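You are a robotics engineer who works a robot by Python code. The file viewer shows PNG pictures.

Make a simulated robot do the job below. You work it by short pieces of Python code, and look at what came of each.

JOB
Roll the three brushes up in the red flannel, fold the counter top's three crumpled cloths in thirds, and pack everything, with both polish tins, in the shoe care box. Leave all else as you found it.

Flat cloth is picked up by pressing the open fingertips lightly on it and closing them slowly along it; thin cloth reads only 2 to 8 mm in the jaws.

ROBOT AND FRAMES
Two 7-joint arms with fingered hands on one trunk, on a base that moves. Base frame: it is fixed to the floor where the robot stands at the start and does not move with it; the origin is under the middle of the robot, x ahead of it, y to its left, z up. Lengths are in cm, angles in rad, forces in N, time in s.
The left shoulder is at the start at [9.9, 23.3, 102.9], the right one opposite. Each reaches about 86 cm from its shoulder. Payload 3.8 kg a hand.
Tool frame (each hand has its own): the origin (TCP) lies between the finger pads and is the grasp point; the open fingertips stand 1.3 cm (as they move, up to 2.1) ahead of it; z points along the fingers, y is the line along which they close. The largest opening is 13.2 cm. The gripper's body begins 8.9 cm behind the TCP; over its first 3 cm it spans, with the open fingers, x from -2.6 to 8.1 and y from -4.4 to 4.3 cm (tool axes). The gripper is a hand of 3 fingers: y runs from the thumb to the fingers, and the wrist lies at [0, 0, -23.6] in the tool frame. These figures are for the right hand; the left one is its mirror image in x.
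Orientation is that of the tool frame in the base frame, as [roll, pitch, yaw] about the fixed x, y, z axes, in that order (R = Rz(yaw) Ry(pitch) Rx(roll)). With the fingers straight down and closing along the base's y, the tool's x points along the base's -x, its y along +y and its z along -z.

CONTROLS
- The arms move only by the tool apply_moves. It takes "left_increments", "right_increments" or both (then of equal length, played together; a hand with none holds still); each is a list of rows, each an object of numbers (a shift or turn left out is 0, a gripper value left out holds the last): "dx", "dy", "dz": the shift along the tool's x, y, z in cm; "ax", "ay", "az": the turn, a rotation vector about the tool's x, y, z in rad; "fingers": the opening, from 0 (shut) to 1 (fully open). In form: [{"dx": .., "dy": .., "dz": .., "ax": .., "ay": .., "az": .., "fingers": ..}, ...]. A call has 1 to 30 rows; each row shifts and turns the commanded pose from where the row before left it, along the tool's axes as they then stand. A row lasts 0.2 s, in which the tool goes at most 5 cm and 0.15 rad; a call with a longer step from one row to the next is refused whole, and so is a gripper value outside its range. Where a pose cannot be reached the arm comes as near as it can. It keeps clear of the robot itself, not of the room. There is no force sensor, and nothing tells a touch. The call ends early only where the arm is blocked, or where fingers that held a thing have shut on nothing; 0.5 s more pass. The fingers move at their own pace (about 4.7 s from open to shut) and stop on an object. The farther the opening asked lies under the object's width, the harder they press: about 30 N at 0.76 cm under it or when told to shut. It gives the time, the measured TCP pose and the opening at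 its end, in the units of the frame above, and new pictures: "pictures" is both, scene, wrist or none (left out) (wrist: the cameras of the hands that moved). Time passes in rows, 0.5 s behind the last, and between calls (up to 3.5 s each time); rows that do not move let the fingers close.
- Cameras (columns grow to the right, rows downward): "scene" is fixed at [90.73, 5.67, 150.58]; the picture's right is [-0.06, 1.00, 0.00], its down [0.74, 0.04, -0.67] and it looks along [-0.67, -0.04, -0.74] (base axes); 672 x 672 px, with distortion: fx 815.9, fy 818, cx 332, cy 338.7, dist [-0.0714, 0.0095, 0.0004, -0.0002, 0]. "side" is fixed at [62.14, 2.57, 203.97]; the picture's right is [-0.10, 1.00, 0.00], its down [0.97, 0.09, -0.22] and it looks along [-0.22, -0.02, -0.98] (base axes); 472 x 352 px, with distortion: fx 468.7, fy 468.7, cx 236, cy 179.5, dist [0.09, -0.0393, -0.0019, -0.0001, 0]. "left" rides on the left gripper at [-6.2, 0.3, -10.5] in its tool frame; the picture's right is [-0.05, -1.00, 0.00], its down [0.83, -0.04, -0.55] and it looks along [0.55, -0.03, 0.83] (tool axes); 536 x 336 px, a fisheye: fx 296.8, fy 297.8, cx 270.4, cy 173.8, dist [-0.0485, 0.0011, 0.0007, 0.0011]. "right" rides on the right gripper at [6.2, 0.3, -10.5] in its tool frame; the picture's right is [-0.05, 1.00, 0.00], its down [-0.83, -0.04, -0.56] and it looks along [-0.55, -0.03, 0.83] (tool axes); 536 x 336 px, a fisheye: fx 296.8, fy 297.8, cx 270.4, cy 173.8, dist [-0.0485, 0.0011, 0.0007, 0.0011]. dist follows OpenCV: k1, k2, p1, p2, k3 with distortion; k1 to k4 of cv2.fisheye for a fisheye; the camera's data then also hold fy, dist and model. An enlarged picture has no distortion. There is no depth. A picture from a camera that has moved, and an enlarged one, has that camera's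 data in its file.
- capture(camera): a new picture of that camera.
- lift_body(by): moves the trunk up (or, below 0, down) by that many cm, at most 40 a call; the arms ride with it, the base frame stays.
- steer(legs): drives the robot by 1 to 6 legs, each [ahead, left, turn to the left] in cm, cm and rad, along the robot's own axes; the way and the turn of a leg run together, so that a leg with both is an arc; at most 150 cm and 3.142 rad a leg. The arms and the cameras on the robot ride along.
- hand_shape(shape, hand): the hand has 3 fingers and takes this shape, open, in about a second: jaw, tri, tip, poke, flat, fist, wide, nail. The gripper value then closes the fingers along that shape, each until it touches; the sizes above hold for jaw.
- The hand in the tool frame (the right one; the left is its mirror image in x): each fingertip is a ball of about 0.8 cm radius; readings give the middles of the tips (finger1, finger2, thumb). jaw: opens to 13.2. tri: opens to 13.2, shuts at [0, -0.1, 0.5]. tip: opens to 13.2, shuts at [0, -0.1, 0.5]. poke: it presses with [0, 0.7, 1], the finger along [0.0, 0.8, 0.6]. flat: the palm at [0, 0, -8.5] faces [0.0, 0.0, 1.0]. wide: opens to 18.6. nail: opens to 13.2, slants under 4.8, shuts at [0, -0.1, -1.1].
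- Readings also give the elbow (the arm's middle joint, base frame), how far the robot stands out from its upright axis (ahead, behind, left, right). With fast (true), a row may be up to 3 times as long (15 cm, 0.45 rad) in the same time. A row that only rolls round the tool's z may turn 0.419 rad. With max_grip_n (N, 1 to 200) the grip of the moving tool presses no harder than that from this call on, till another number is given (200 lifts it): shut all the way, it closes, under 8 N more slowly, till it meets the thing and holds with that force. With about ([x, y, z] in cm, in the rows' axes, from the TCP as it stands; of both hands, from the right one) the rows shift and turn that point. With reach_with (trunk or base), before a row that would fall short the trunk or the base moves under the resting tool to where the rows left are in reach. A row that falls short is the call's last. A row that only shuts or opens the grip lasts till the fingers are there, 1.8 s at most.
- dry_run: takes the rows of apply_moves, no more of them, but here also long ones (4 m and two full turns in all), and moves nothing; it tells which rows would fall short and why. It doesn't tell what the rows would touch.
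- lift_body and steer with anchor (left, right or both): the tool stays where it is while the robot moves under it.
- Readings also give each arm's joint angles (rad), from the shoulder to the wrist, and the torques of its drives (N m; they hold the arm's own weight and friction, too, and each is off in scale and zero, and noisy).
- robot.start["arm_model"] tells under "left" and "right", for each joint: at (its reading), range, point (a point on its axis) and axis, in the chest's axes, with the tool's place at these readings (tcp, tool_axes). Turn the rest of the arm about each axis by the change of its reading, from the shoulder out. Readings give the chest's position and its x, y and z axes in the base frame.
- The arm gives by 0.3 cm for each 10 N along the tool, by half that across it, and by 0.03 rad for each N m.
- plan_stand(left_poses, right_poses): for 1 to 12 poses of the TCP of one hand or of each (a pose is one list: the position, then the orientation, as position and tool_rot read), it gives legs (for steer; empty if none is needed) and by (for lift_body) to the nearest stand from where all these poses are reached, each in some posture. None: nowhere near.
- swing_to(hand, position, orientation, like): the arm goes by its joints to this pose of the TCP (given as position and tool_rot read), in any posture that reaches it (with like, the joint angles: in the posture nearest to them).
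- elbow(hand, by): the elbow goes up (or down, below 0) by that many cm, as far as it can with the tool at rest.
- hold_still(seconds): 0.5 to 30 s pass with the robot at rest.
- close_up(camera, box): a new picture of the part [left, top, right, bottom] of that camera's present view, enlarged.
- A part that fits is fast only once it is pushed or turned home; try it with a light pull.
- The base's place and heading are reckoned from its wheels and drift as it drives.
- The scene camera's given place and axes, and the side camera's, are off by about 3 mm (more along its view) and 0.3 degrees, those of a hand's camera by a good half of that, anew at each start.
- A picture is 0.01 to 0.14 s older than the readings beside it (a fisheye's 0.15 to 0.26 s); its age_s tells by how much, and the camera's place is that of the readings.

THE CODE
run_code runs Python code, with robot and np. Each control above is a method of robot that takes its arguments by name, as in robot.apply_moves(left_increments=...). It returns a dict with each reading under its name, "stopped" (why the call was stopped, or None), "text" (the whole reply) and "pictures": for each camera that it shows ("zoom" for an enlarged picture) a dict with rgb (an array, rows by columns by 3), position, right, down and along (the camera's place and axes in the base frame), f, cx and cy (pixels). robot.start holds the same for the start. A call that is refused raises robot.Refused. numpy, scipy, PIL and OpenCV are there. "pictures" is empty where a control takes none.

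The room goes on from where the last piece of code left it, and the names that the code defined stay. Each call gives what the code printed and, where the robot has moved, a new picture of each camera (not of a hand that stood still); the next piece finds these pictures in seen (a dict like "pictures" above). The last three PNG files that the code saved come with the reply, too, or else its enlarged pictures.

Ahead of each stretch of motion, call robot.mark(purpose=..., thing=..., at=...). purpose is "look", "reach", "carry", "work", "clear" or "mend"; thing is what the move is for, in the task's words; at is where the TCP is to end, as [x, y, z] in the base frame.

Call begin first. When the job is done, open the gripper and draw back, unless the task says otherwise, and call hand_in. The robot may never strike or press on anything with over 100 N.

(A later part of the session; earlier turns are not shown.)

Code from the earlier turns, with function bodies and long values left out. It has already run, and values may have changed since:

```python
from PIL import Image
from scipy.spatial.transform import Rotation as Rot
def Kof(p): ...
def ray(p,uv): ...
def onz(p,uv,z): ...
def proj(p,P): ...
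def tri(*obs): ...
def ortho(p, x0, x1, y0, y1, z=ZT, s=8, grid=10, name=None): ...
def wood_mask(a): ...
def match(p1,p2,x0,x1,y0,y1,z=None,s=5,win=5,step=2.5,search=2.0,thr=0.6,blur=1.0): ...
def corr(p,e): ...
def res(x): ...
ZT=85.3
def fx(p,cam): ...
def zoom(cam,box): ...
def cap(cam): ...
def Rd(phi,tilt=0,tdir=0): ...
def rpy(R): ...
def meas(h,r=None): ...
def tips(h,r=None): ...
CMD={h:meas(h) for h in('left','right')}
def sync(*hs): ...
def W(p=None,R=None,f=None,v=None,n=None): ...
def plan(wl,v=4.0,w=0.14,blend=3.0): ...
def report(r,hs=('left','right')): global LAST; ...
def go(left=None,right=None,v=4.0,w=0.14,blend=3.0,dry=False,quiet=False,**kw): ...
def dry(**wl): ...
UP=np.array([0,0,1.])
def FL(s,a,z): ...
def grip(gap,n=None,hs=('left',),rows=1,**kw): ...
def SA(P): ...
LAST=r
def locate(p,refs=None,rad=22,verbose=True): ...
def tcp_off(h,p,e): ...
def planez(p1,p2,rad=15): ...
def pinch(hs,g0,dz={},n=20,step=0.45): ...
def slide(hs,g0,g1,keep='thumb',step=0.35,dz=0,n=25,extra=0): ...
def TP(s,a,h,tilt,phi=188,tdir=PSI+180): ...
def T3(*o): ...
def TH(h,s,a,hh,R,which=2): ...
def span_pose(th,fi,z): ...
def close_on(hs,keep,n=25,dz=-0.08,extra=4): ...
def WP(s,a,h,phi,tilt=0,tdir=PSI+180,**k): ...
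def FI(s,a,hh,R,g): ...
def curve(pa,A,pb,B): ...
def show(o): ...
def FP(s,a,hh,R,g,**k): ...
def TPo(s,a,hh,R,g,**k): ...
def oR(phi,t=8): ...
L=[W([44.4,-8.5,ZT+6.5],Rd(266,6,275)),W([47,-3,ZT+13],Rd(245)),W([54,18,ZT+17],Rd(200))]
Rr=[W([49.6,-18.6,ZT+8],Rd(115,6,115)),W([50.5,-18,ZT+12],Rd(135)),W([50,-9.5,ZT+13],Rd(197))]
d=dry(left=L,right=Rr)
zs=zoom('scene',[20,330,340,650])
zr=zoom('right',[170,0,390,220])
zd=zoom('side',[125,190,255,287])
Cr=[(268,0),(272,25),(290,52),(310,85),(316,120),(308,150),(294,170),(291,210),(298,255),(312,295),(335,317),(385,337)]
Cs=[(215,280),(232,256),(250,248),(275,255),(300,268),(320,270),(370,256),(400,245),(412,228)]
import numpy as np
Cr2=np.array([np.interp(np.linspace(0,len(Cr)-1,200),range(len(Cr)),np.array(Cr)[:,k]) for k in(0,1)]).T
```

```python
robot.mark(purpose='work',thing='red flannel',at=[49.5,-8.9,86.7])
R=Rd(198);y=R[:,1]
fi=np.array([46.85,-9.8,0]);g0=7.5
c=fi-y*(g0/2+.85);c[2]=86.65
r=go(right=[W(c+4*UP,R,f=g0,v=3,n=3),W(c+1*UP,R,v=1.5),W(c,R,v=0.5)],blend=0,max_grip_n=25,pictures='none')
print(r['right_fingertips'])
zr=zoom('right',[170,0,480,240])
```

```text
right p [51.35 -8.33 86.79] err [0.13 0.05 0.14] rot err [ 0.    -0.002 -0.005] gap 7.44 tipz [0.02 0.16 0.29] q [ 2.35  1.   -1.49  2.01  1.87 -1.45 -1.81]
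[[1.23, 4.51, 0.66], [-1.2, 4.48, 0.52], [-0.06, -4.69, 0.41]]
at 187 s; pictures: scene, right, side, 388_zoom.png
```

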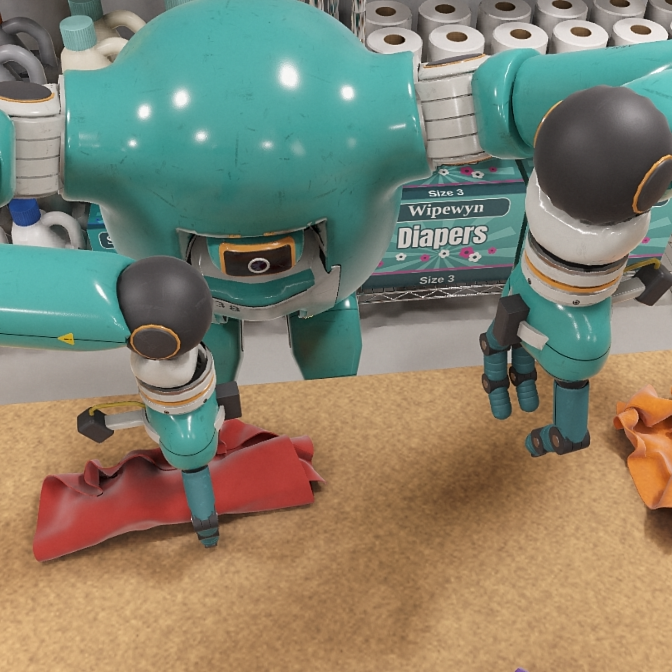

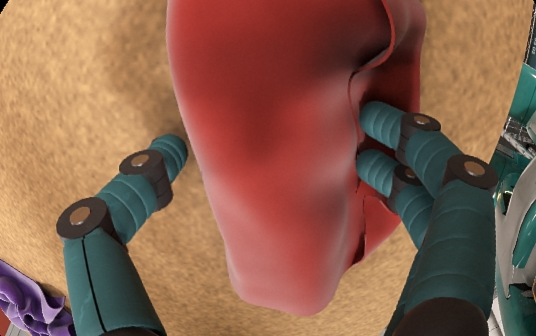

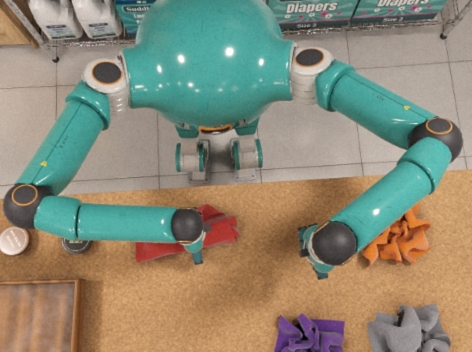

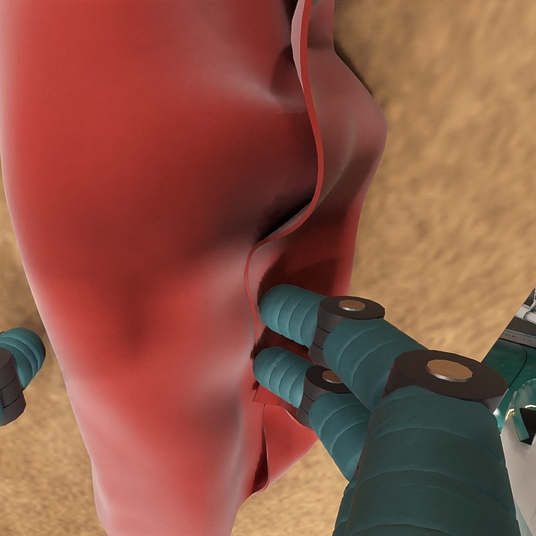

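```python
p,R=CMD['right'];N=8;g0=7.5;g1=11.3
rows=[dict(dy=(g1-g0)/2/N,fingers=(g0+(g1-g0)*(i+1)/N)/13.2) for i in range(N)]
r=robot.apply_moves(right_increments=rows);CMD['right']=(p+R[:,1]*(g1-g0)/2,R);report(r,['right']);print(r['right_fingertips'])
zr=zoom('right',[200,0,536,260]);zs=zoom('scene',[20,330,340,650])
```

```text
right p [49.52 -8.97 86.7 ] err [ 0.1  -0.    0.05] rot err [ 0.    -0.002 -0.005] gap 11.59 tipz [0.14 0.17 0.23] q [ 2.35  1.02 -1.48  2.08  1.87 -1.44 -1.76]
[[1.28, 6.62, 0.45], [-1.15, 6.99, 0.42], [-0.04, -6.55, 0.38]]
at 189 s; pictures: scene, right, side, 391_zoom.png, 392_zoom.png
```

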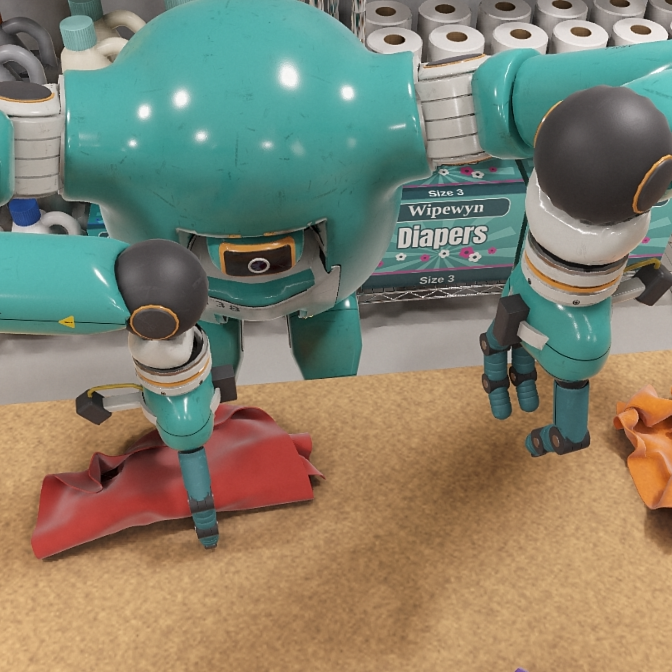

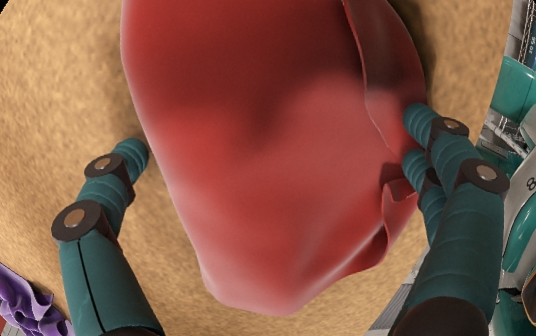

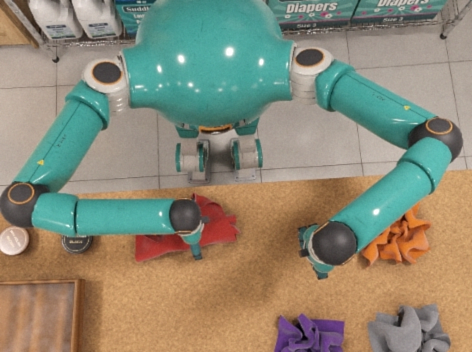

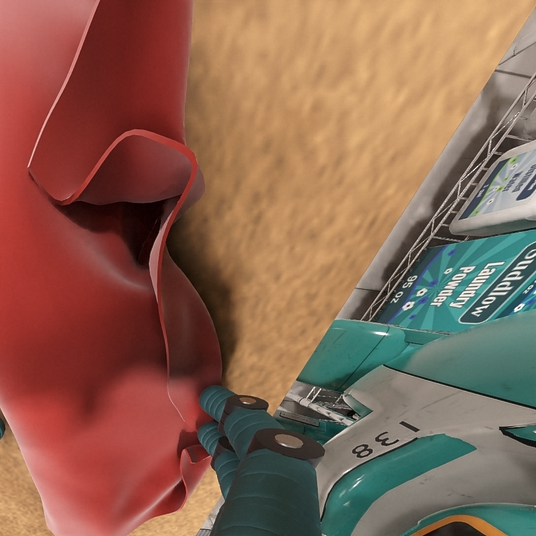

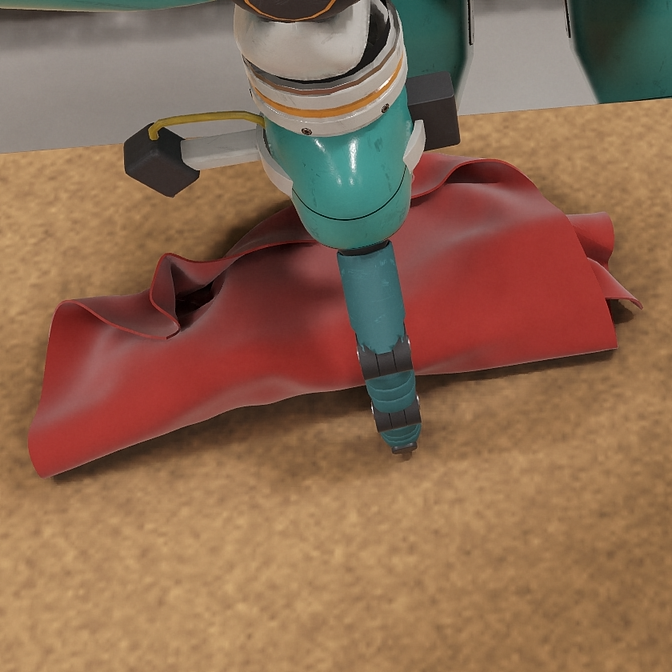

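```python
pr=seen['right']
for uv,hh in(((366,90),1.2),((375,125),.6),((392,152),.5),((385,185),1.)): print('edge',np.round(onz(pr,uv,ZT+hh),1))
for uv in((125,60),(145,140),(180,220)): print('far',np.round(onz(pr,uv,ZT+1.2),1))
print(tips('right'))
z=zoom('right',[100,0,460,330])
```

```text
edge [ 46.6 -12.8  86.5]
edge [ 45.3 -11.3  85.9]
edge [ 43.8 -10.3  85.8]
edge [43.6 -8.7 86.3]
far [ 56.1 -11.8  86.5]
far [54.9 -8.4 86.5]
far [52.9 -4.1 86.5]
[[ 43.60282383 -12.20113394  86.23945721]
 [ 42.51177329  -9.99853463  86.26886789]
 [ 55.74859765  -6.94108622  86.33043236]]
at 189 s; pictures: 394_zoom.png
```

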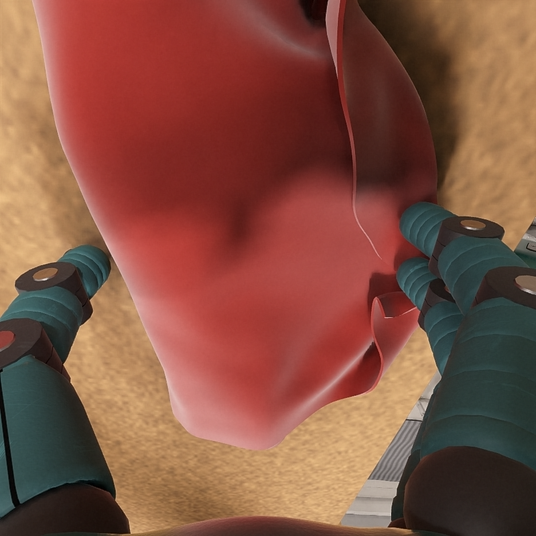

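```python
robot.mark(purpose='reach',thing='red flannel roll',at=[51.1,-8.1,86.85])
p,R=CMD['right'];y=R[:,1]
g=7.7;c=np.array([46.55,-9.55,0])-y*(g/2+.85);c[2]=86.85
go(right=[W(p+2.2*UP,R,n=2),W(c+2.2*UP,R,f=g,n=7),W(c,R,n=3)],blend=0.6,max_grip_n=8)
r=grip(0,8,('right',),rows=3,pictures='none');print(r['right_fingertips'])
zs=zoom('scene',[20,330,340,650])
```

```text
right p [51.08 -8.06 86.83] err [ 0.06  0.04 -0.02] rot err [-0.001 -0.002 -0.005] gap 7.75 tipz [0.29 0.28 0.24] q [ 2.36  0.99 -1.49  2.01  1.87 -1.45 -1.8 ]
right p [51.06 -8.04 86.91] err [0.04 0.06 0.06] rot err [ 0.    -0.002 -0.005] gap 3.69 tipz [0.2  0.21 0.42] q [ 2.36  0.99 -1.49  2.01  1.87 -1.45 -1.8 ]
[[1.2, 2.05, 0.61], [-1.18, 2.05, 0.6], [0.03, -3.47, 0.4]]
at 196 s; pictures: scene, right, side, 397_zoom.png
```

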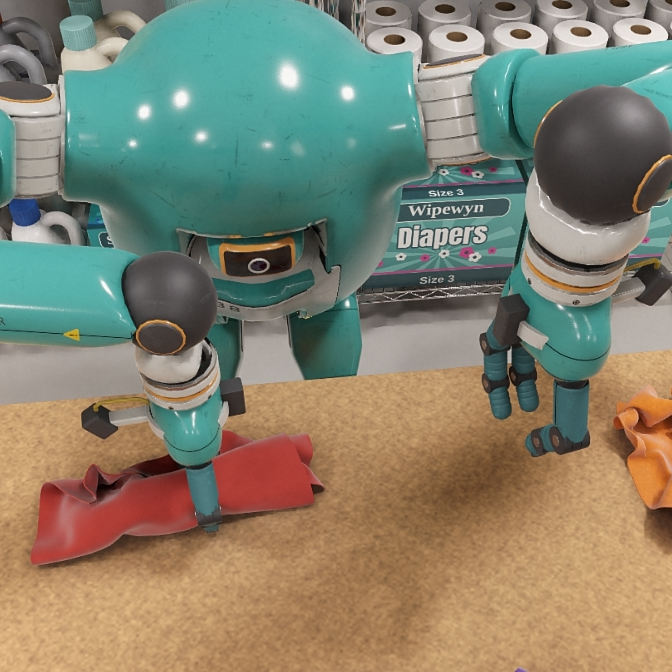

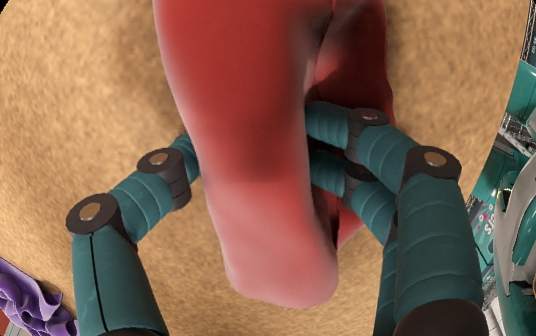

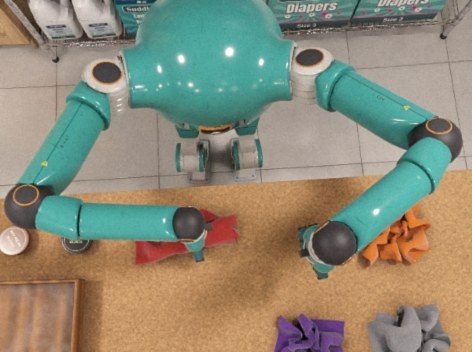

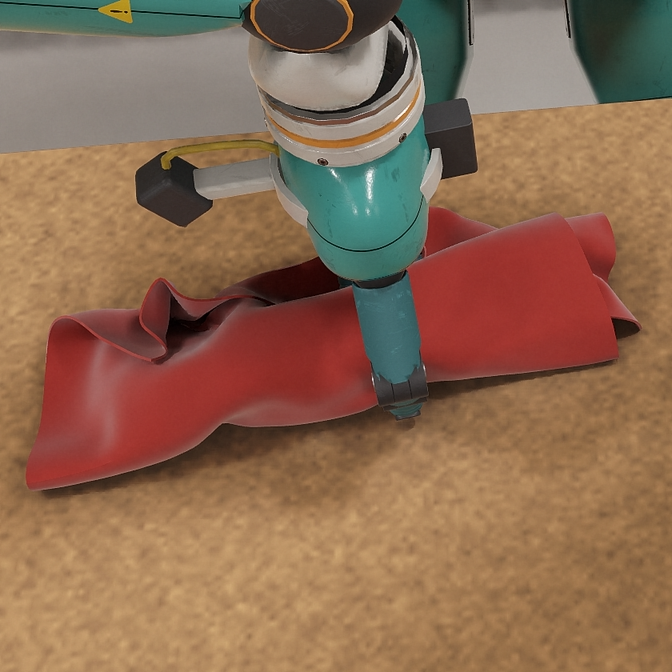

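```python
robot.mark(purpose='work',thing='red flannel roll',at=[56,-9,ZT+11])
p,R=CMD['right']
r=go(right=[W(p+3*UP,R,v=0.8),W([55,-8.5,ZT+11],Rd(194,15,194),v=1.5)],pictures='none');print(r['right_fingertips'])
zs=zoom('scene',[0,330,330,660]);zl=zoom('left',[100,150,290,335])
```

```text
right p [55.02 -8.43 96.31] err [0.02 0.07 0.01] rot err [-0.003  0.004 -0.001] gap 1.98 tipz [9.95 9.98 9.24] q [ 2.44  0.9  -1.45  1.51  2.19 -1.79 -2.06]
[[1.19, 1.01, 0.55], [-1.14, 0.93, 0.49], [-0.03, -2.53, 0.31]]
at 199 s; pictures: scene, right, side, 400_zoom.png, 401_zoom.png
```

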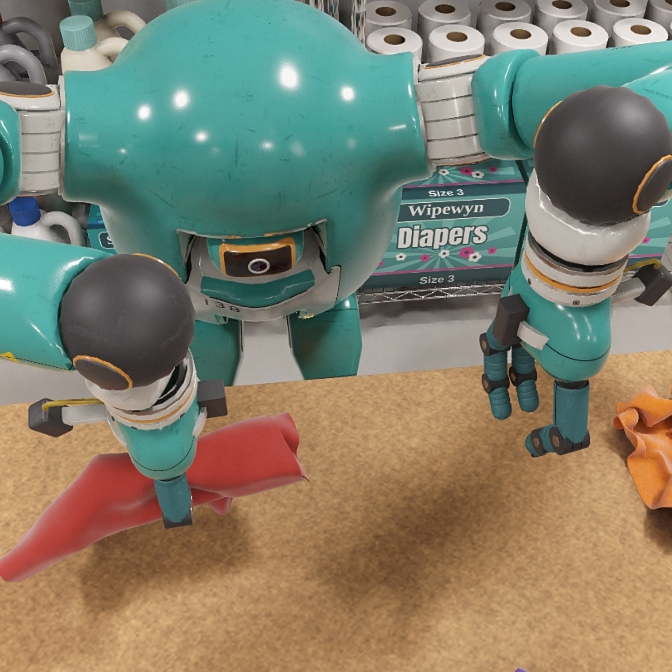

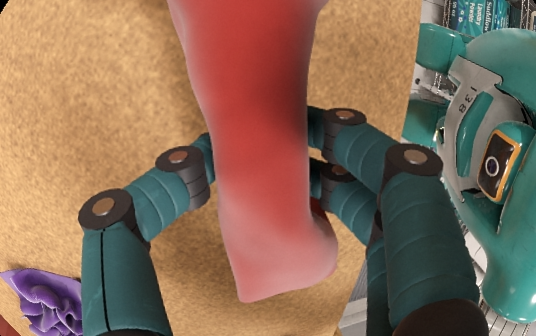

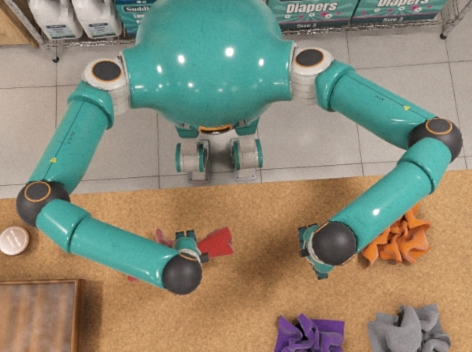

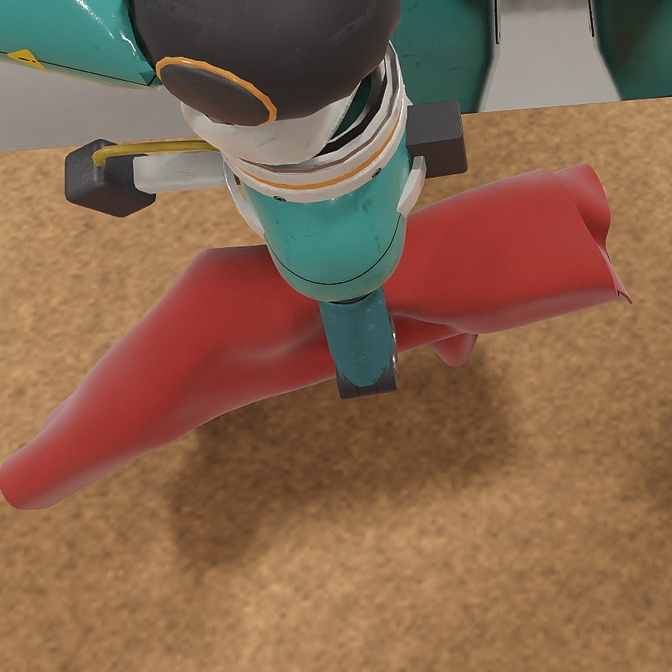

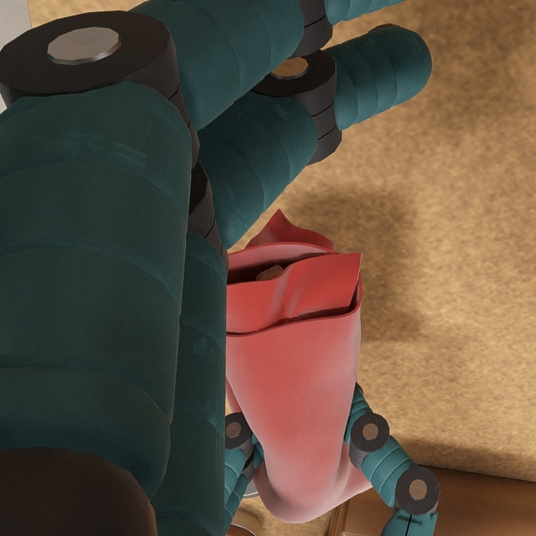

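```python
robot.mark(purpose='carry',thing='red flannel roll',at=[73,-14,ZT+10])
Rr=[W([73,-14,ZT+10.3],Rd(188))]
L=[W([66,20,ZT+16],Rd(192),f=7)]
d=dry(right=Rr+[W([65,-15.2,ZT+2],Rd(188))],left=L+L)
if 'every row is in reach' in d['text']:
    r=go(right=Rr,left=L,v=2.2,pictures='none');print(r['right_fingertips'])
    zl=zoom('left',[150,150,340,335])
```

```text
every row is in reach
left fingertips at the last pose, as now bent (base frame): [[63.9, 20.8, 100.9], [64.4, 18.5, 100.9], [67.8, 20.4, 101.0]]
right fingertips at the last pose, as now bent (base frame): [[64.2, -16.5, 86.8], [64.0, -14.1, 86.8], [67.5, -14.8, 87.0]]
left p [ 65.91  20.04 101.37] err [-0.09  0.04  0.07] rot err [0.002 0.002 0.003] gap 6.94 tipz [14.76 14.68 14.87] q [ 2.48  0.99 -1.52  1.05 -1.23  1.83  0.69]
right p [ 73.09 -13.98  95.56] err [ 0.09  0.02 -0.04] rot err [0.005 0.002 0.002] gap 1.71 tipz [9.07 9.27 9.21] q [ 2.39  0.86 -1.52  1.01  1.89 -1.72 -2.46]
[[1.18, 0.58, 0.39], [-1.23, 0.62, 0.2], [0.04, -1.97, 0.25]]
at 202 s; pictures: scene, right, left, side, 405_zoom.png
```

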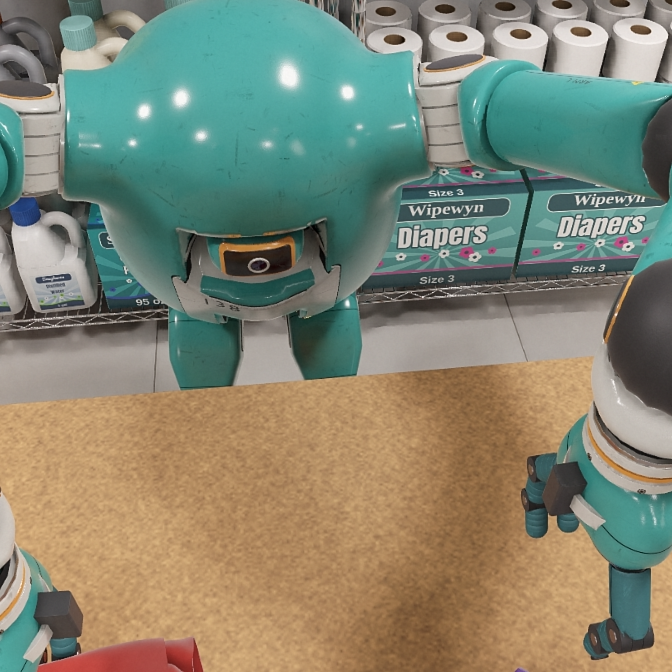

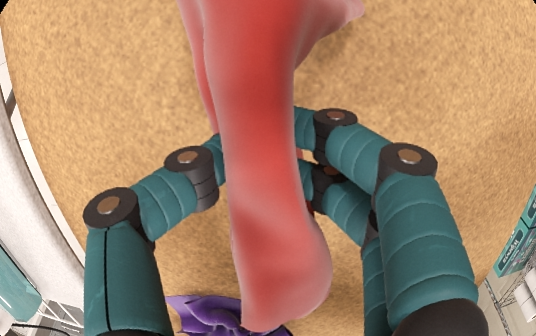

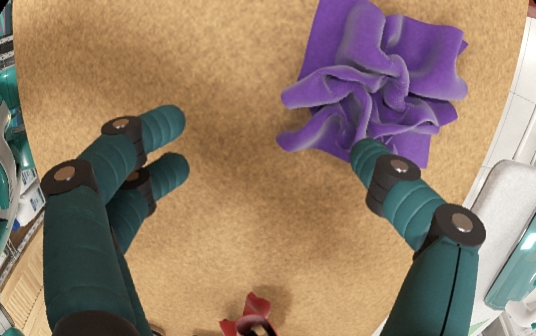

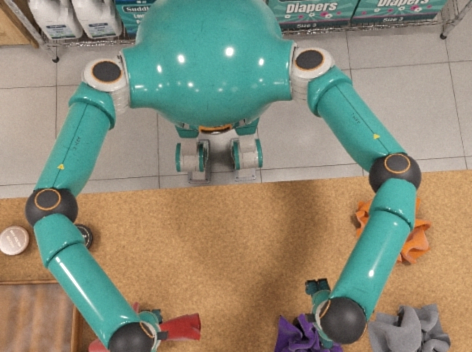

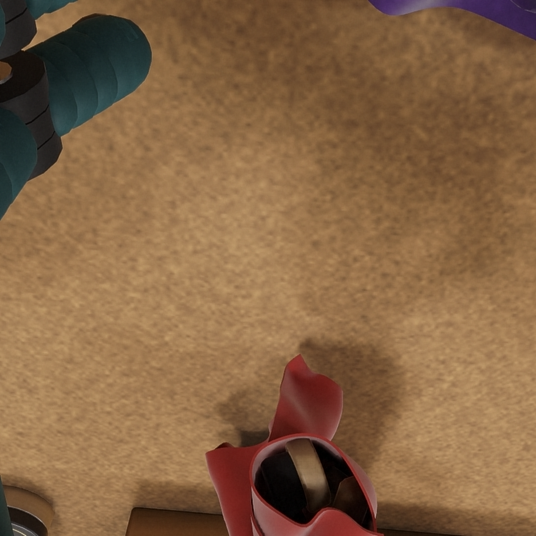

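```python
zr=zoom('right',[130,0,400,150]);zd=zoom('side',[70,270,220,352]);zl=zoom('left',[200,270,310,335])
```

```text
at 203 s; pictures: 407_zoom.png, 408_zoom.png, 409_zoom.png
```

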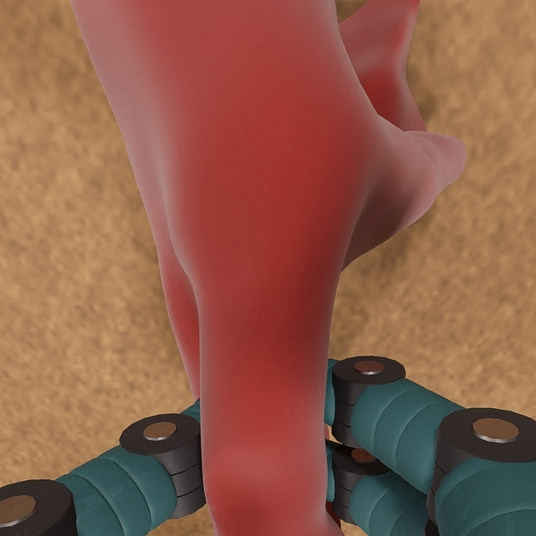

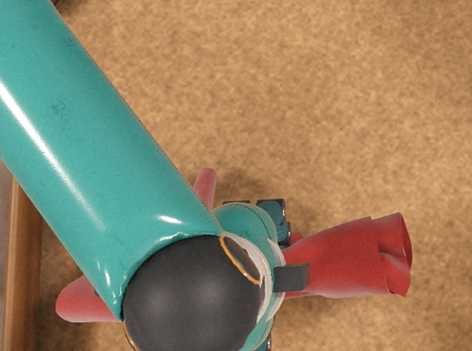

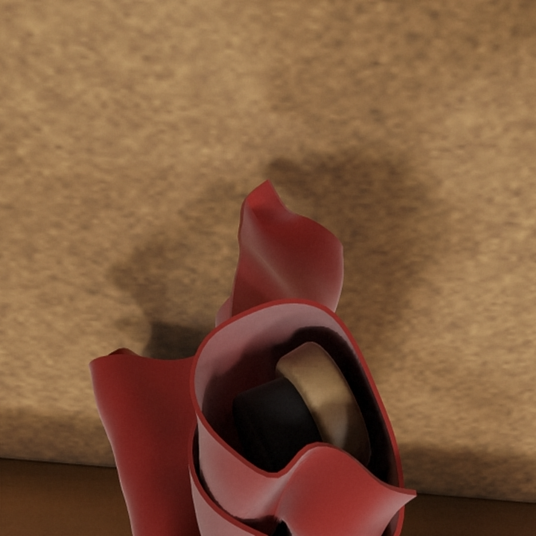

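```python
robot.mark(purpose='work',thing='red flannel roll',at=[63,-15,ZT+2.1])
R=Rd(188)
r=go(right=[W([73,-14,ZT+7],R),W([70.5,-14.2,ZT+4.2],R),W([66.5,-14.6,ZT+2.6],R),W([63,-15,ZT+2.1],R)],v=1.3,blend=1.5,pictures='none');print(r['right_fingertips'])
zl=zoom('left',[130,230,320,335]);zs=zoom('scene',[0,450,260,672]);zd=zoom('side',[100,240,250,352])
```

```text
right p [ 63.23 -14.81  88.4 ] err [0.23 0.19 1.  ] rot err [ 0.011 -0.026 -0.002] gap 0.81 tipz [1.79 1.92 2.25] q [ 2.32  1.12 -1.53  1.7   1.85 -1.5  -2.07]
[[1.2, 0.32, 0.49], [-1.23, 0.25, 0.38], [0.0, -1.64, 0.1]]
at 206 s; pictures: scene, right, side, 411_zoom.png, 412_zoom.png, 413_zoom.png
```

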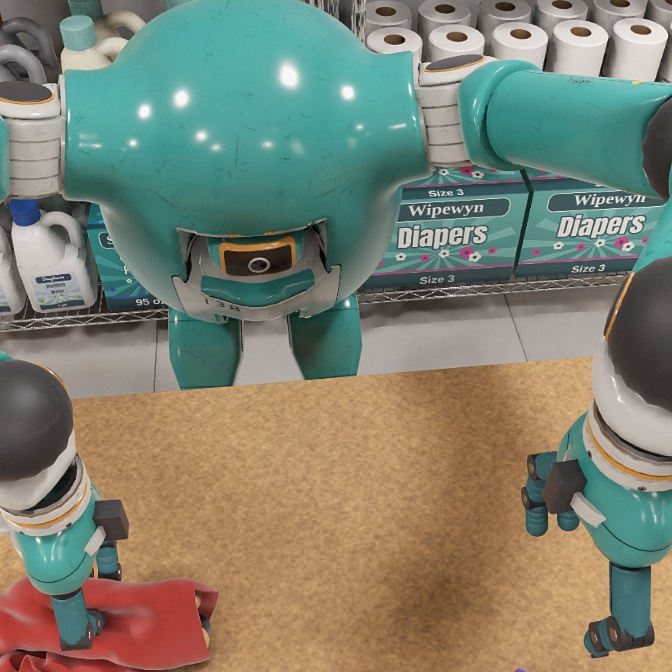

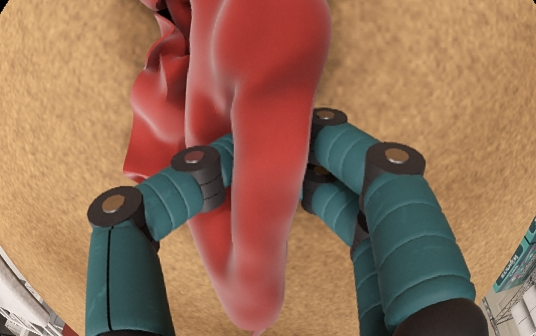

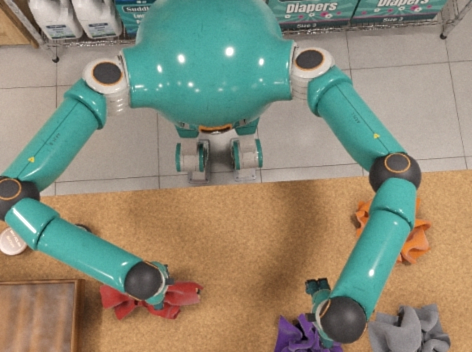

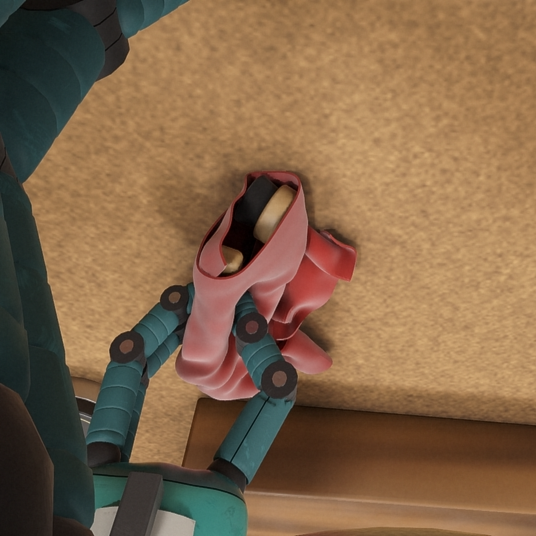

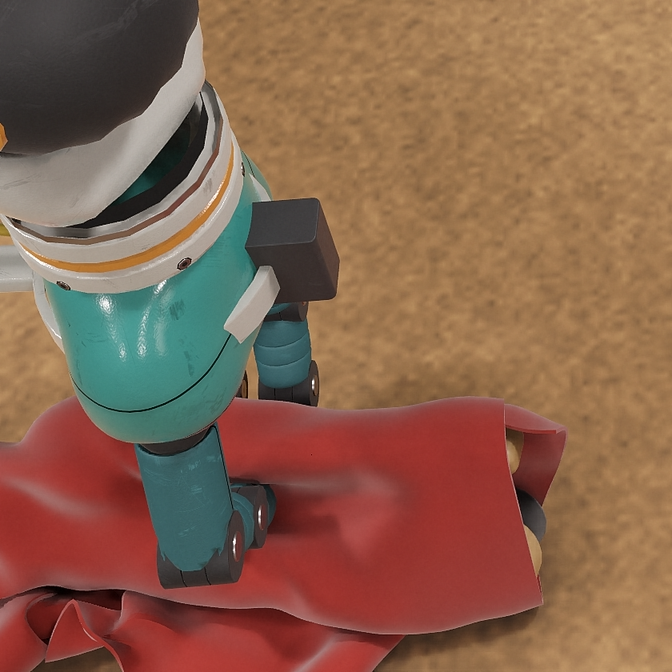

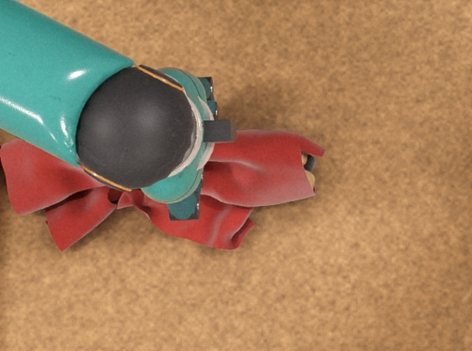

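```python
Rr=[W([63.1,-15,ZT+3.2],Rd(188),v=0.6),W([65.5,-14.7,ZT+3.6],Rd(188,10,188)),W([68,-14.4,ZT+3.3],Rd(188,18,188))]
d=dry(right=Rr)
if 'every row is in reach' in d['text']:
    robot.mark(purpose='work',thing='red flannel roll',at=[68,-14.4,ZT+3.3])
    r=go(right=Rr,v=0.9,blend=1,pictures='none');print(r['right_fingertips'])
    zl=zoom('left',[130,230,320,335]);zd=zoom('side',[90,240,240,352])
```

```text
every row is in reach
right fingertips at the last pose, as now bent (base frame): [[67.8, -15.6, 88.2], [67.6, -13.2, 88.3], [69.6, -14.2, 88.0]]
right p [ 68.06 -14.36  89.04] err [0.06 0.04 0.44] rot err [ 0.002  0.002 -0.002] gap 0.59 tipz [2.57 2.44 2.17] q [ 2.26  0.8  -1.52  0.96  2.03 -1.85 -2.46]
[[1.2, 0.32, 0.49], [-1.26, 0.19, 0.59], [0.0, -1.58, 0.29]]
at 211 s; pictures: scene, right, side, 417_zoom.png, 418_zoom.png
```

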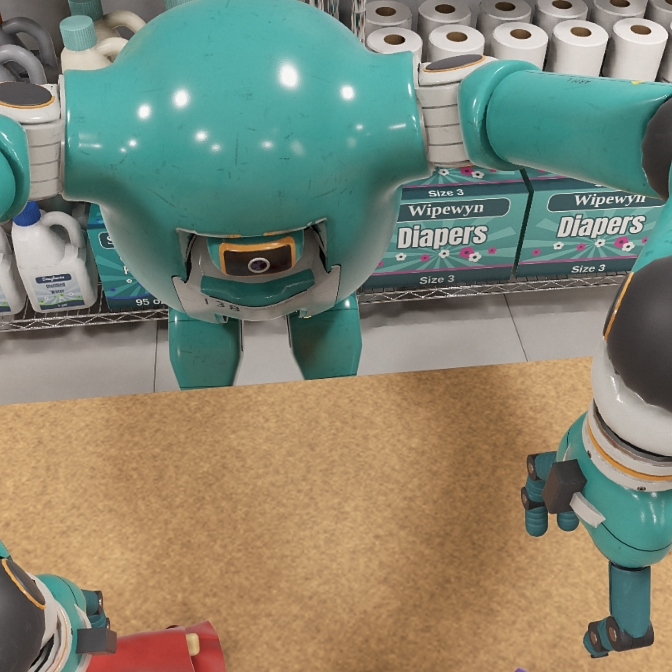

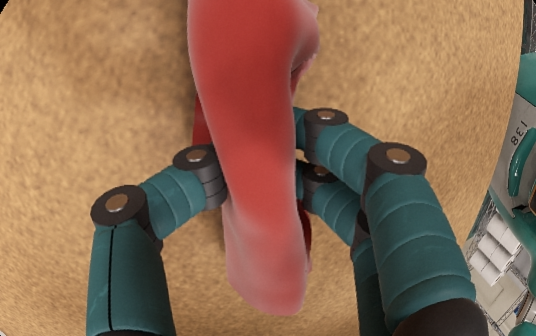

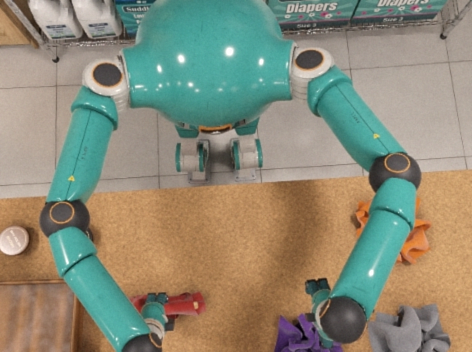

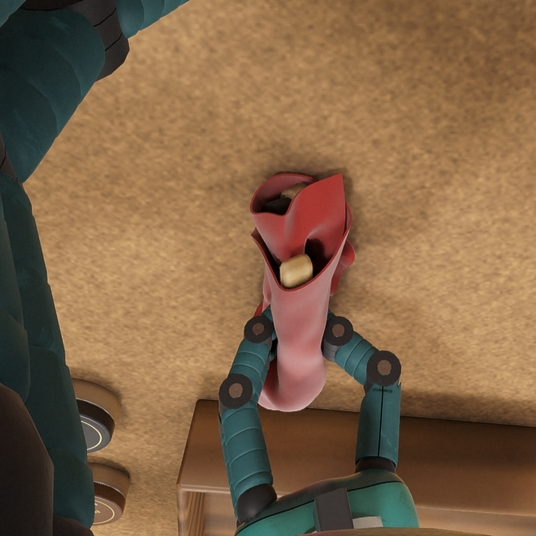

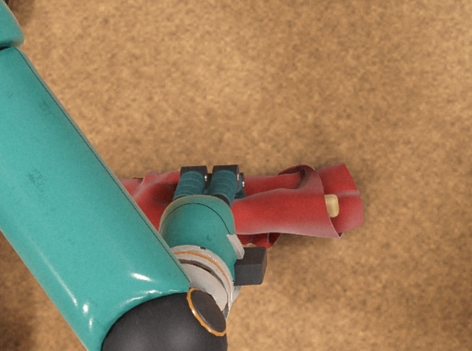

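```python
robot.mark(purpose='clear',thing='red flannel roll',at=[62,-6,ZT+16])
p,R=CMD['right']
r=go(right=[W(p+0.5*UP,R,n=1),W(p+0.6*UP,R,f=5.5,n=9),W(p+0.6*UP-6*R[:,2],R,v=1.5),W([62,-3,ZT+17],Rd(188))],blend=1.0,pictures='none')
zl=zoom('left',[130,230,320,335]);zd=zoom('side',[90,240,240,352]);zr=zoom('right',[130,0,400,200])
```

```text
right p [ 62.05  -2.96 102.3 ] err [0.05 0.04 0.  ] rot err [ 0.    -0.002  0.002] gap 5.46 tipz [15.56 15.76 15.7 ] q [ 2.58  0.74 -1.48  1.21  2.03 -1.77 -2.08]
at 216 s; pictures: scene, right, side, 421_zoom.png, 422_zoom.png, 423_zoom.png
```

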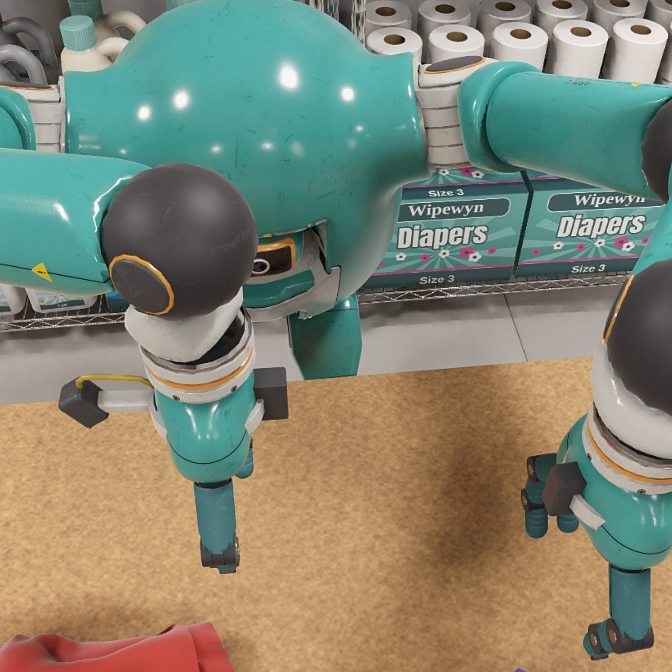

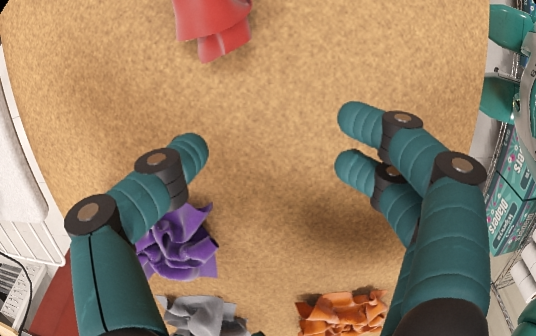

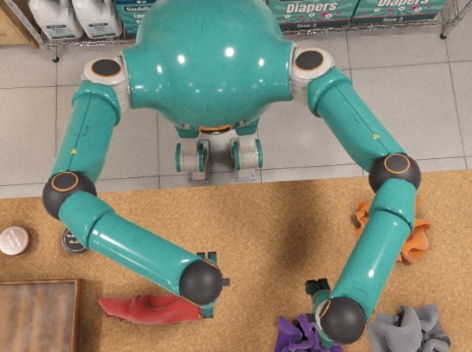

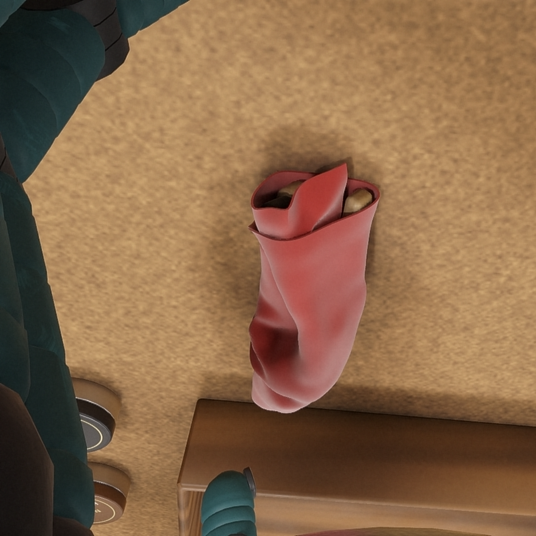

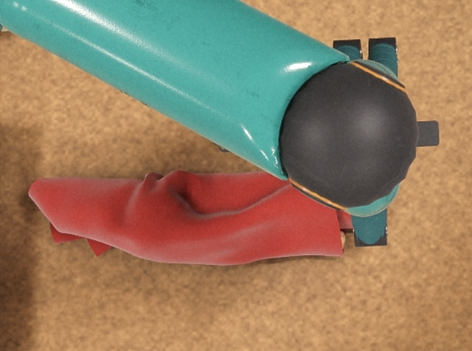

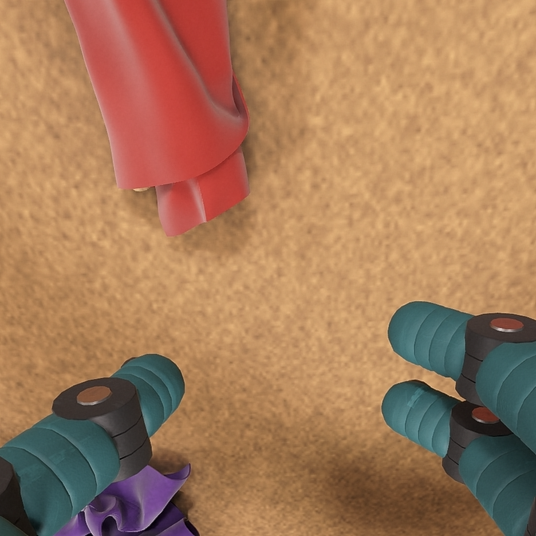

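```python
zl=zoom('left',[260,0,490,200]);pl=cap('left');pr=cap('right');pd=cap('side')
a=ortho(pl,62,92,6,38,z=ZT+1,s=22,grid=5,name='a.png')
zd=zoom('side',[260,290,360,352]);Image.fromarray(zd['rgb']).save('b.png');Image.fromarray(zl['rgb']).save('c.png')
```

```text
at 216 s; pictures: a.png, b.png, c.png
```

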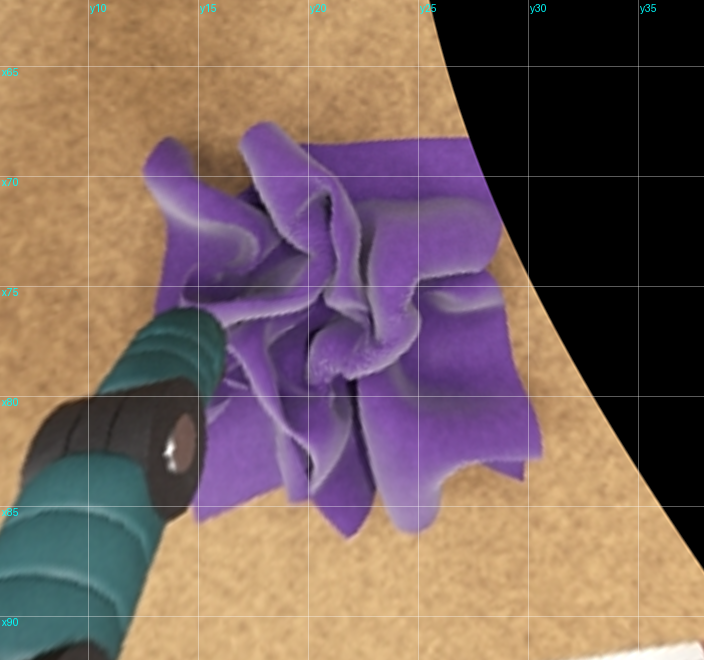

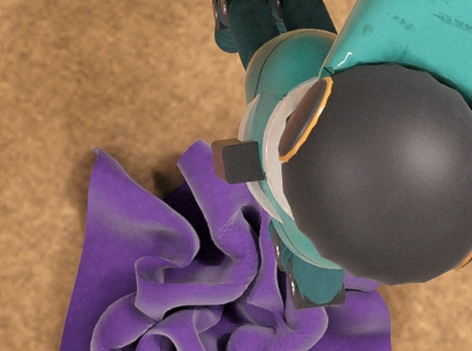

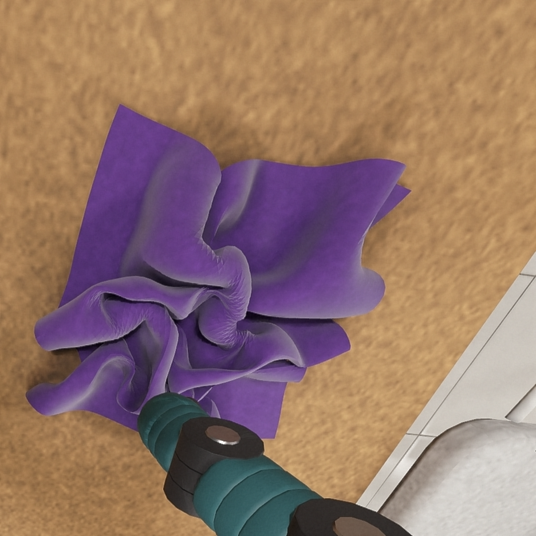

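```python
CY=0.152;cu=np.array([np.cos(CY),np.sin(CY),0]);cv=np.array([-np.sin(CY),np.cos(CY),0]);C0=np.array([36.7,0,ZT]);CD=np.degrees(CY)
def CF(u,v,h=0): return C0+u*cu+v*cv+h*UP
def UV(P): d=np.array(P)-C0;return np.round(np.array([d@cu,d@cv,d[...,2]]).T,2)
zr=zoom('right',[130,185,240,295])
print({k:v for k,v in LAST.items() if not k.startswith(('left','right')) and k not in('text','pictures')})
print('shelf',[np.round(onz(pd,uv,0),0) for uv in((60,50),(330,28))],[np.round(onz(pd,uv,15),0) for uv in((60,50),(330,28))])
print('NL',UV(onz(zl,(120,104),ZT+.1)),'FL',UV(onz(zl,(410,190),ZT+.1)),'FR',UV(onz(zl,(275,437),ZT+.1)))
print('NR',tri((zd,(97,149)),(zl,(47,416))))
```

```text
{'stopped': None, 'clock': 216.1, 'trunk travel left (down, up)': [-31.7, 16.4], 'robot x, y, heading': [7.8, -8.16, 0.145], 'stands out': [69.0, 28.0, 42.0, 33.0], 'chest position': [12.83, -7.91, 101.71], 'chest axes': [[0.8434, 0.1249, -0.5225], [-0.1463, 0.9892, 0.0002], [0.517, 0.0763, 0.8526]]}
shelf [array([-37., -89.,   0.]), array([-61.,  36.,   0.])] [array([-30., -82.,  15.]), array([-52.,  34.,  15.])]
NL [35.91 24.05  0.1 ] FL [51.86 22.33  0.1 ] FR [51.56  6.9   0.1 ]
NR (array([68.63, 14.02, 89.66]), [0.76, 0.76])
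at 216 s; pictures: 430_zoom.png
```

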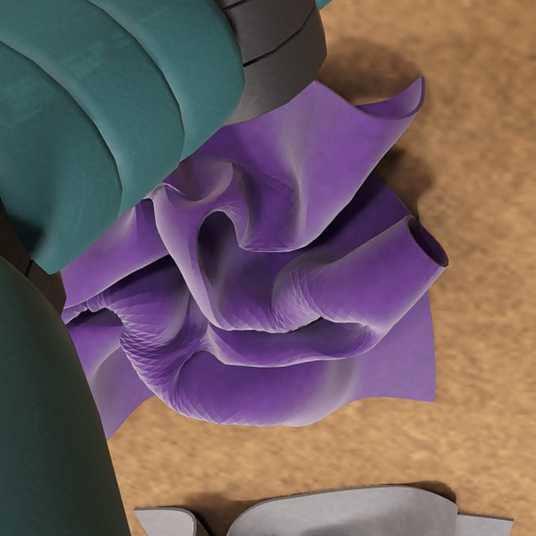

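```python
s1=zoom('scene',[340,130,672,330]);s2=zoom('side',[200,0,472,110])
```

```text
at 216 s; pictures: 431_zoom.png, 432_zoom.png
```

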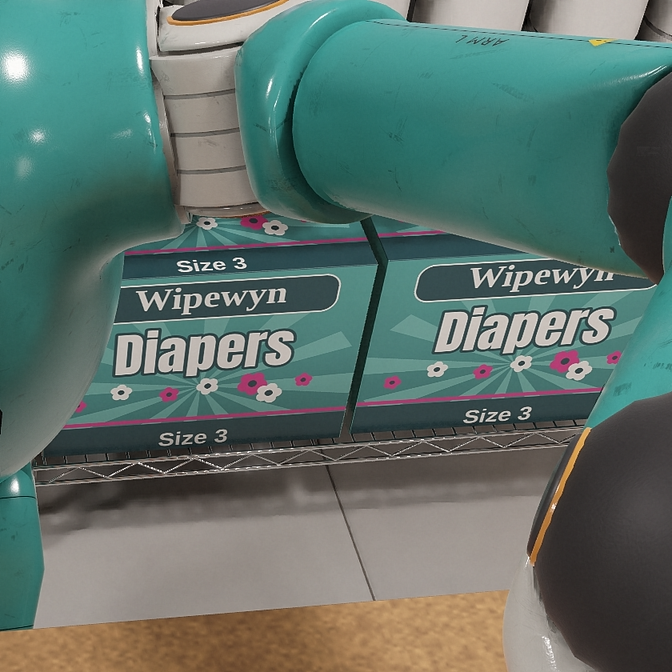

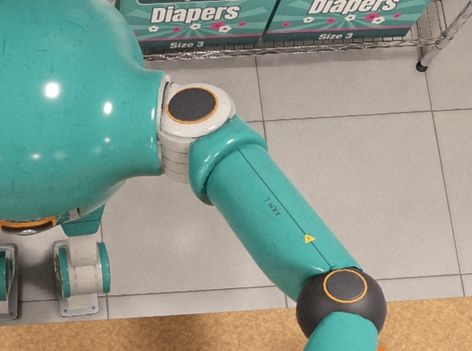

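```python
for a,b in(((193,437),(186,44)),((497,415),(339,37)),((341,437),(262,46))):
    X,e=tri((s1,a),(s2,b));print(X,e,UV(X))
print('post foot',UV(onz(s2,(421,68),0)))
print('base',UV([7.8,-8.16,0]))
def rpy(R): return Rot.from_matrix(R).as_euler('xyz').tolist()
def ps(P,R): return [float(q) for q in P]+rpy(R)
for t in(35,45,55,65):
    r=robot.plan_stand(left_poses=[ps(CF(-2,8,0),Rd(188.7,t,8.7))],right_poses=[ps(CF(-2,-16,0),Rd(188.7,t,8.7))]);print(t,r['text'])
```

```text
[-49.79  22.81  18.96] [0.03, 0.03] [-82.04  35.64 -66.34]
[-54.98  59.61  19.53] [0.58, 0.58] [-81.6   72.8  -65.77]
[-51.41  41.02  18.36] [0.62, 0.62] [-80.88  53.89 -66.94]
post foot [-82.32 102.23 -85.3 ]
base [-29.8   -3.69 -85.3 ]
35 legs: []
by: -20.0
45 legs: [[-7.5, 0.0, 0.0]]
by: -20.0
55 legs: [[-15.0, 0.0, 0.0]]
by: 10.0
65 legs: [[-15.0, 0.0, 0.0]]
by: 10.0
at 216 s; pictures: scene, side
```

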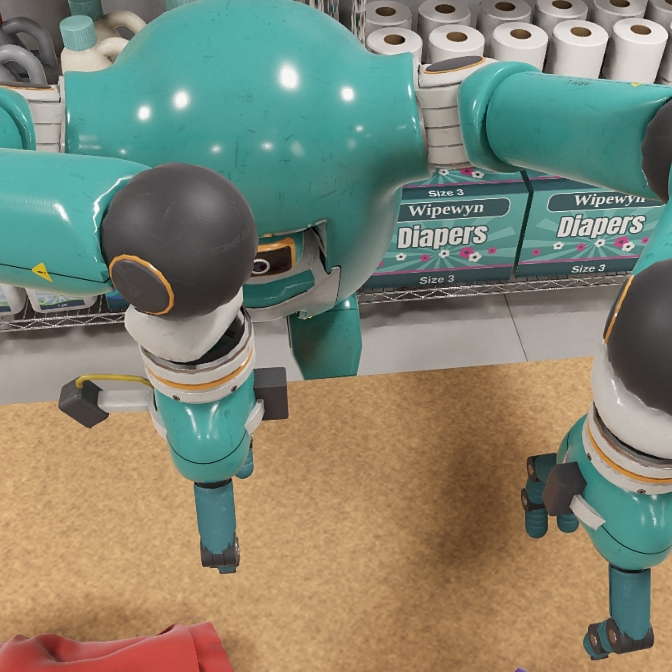

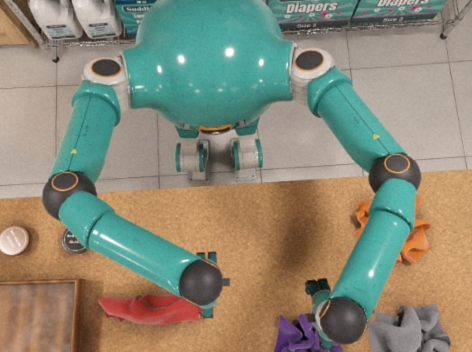

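```python
X,e=tri((zd,(97,149)),(zr,(421,77)));print(UV(X),e,proj(zl,X[None]))
# near edge of the raised corner: side picture against the right hand camera
for X,e in curve(zd,[(115,165),(135,184),(160,198),(185,215),(197,240)],zr,[(421,77),(420,110),(400,140),(370,175),(330,220),(300,248),(250,250)]): print('near edge',UV(X),e)
for X,e in curve(zd,[(92,180),(87,215),(78,260),(68,310)],zr,[(421,77),(400,95),(360,105),(320,82),(290,70)]): print('right edge',UV(X),e)
print(UV(onz(zd,(78,260),ZT+.1)),UV(onz(zd,(62,345),ZT+.1)))
for uv in((105,150),(88,200),(62,300),(160,123),(200,140)): print('left part',UV(onz(zl,uv,ZT+.1)))
```

```text
[33.03  9.44 -0.54] [0.22, 0.22] [[ 22.77133353 373.1582528 ]]
near edge [33.78  9.82  3.64] 0.0
near edge [34.71 10.71  3.94] 0.0
near edge [35.51 11.97  3.14] 0.0
near edge [36.44 13.21  2.55] 0.0
near edge [37.68 13.73  2.31] 0.0
right edge [34.63  8.85  1.07] 0.0
right edge [36.38  8.55  0.11] 0.0
right edge [37.63  8.4  -0.29] 1.04
right edge [38.89  8.2  -0.5 ] 2.26
[38.53  7.93  0.1 ] [42.53  6.81  0.1 ]
left part [35.61 22.18  0.1 ]
left part [35.21 19.94  0.1 ]
left part [34.73 14.65  0.1 ]
left part [38.03 23.56  0.1 ]
left part [40.2  23.13  0.1 ]
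at 216 s; pictures: none, as the robot has not moved
```

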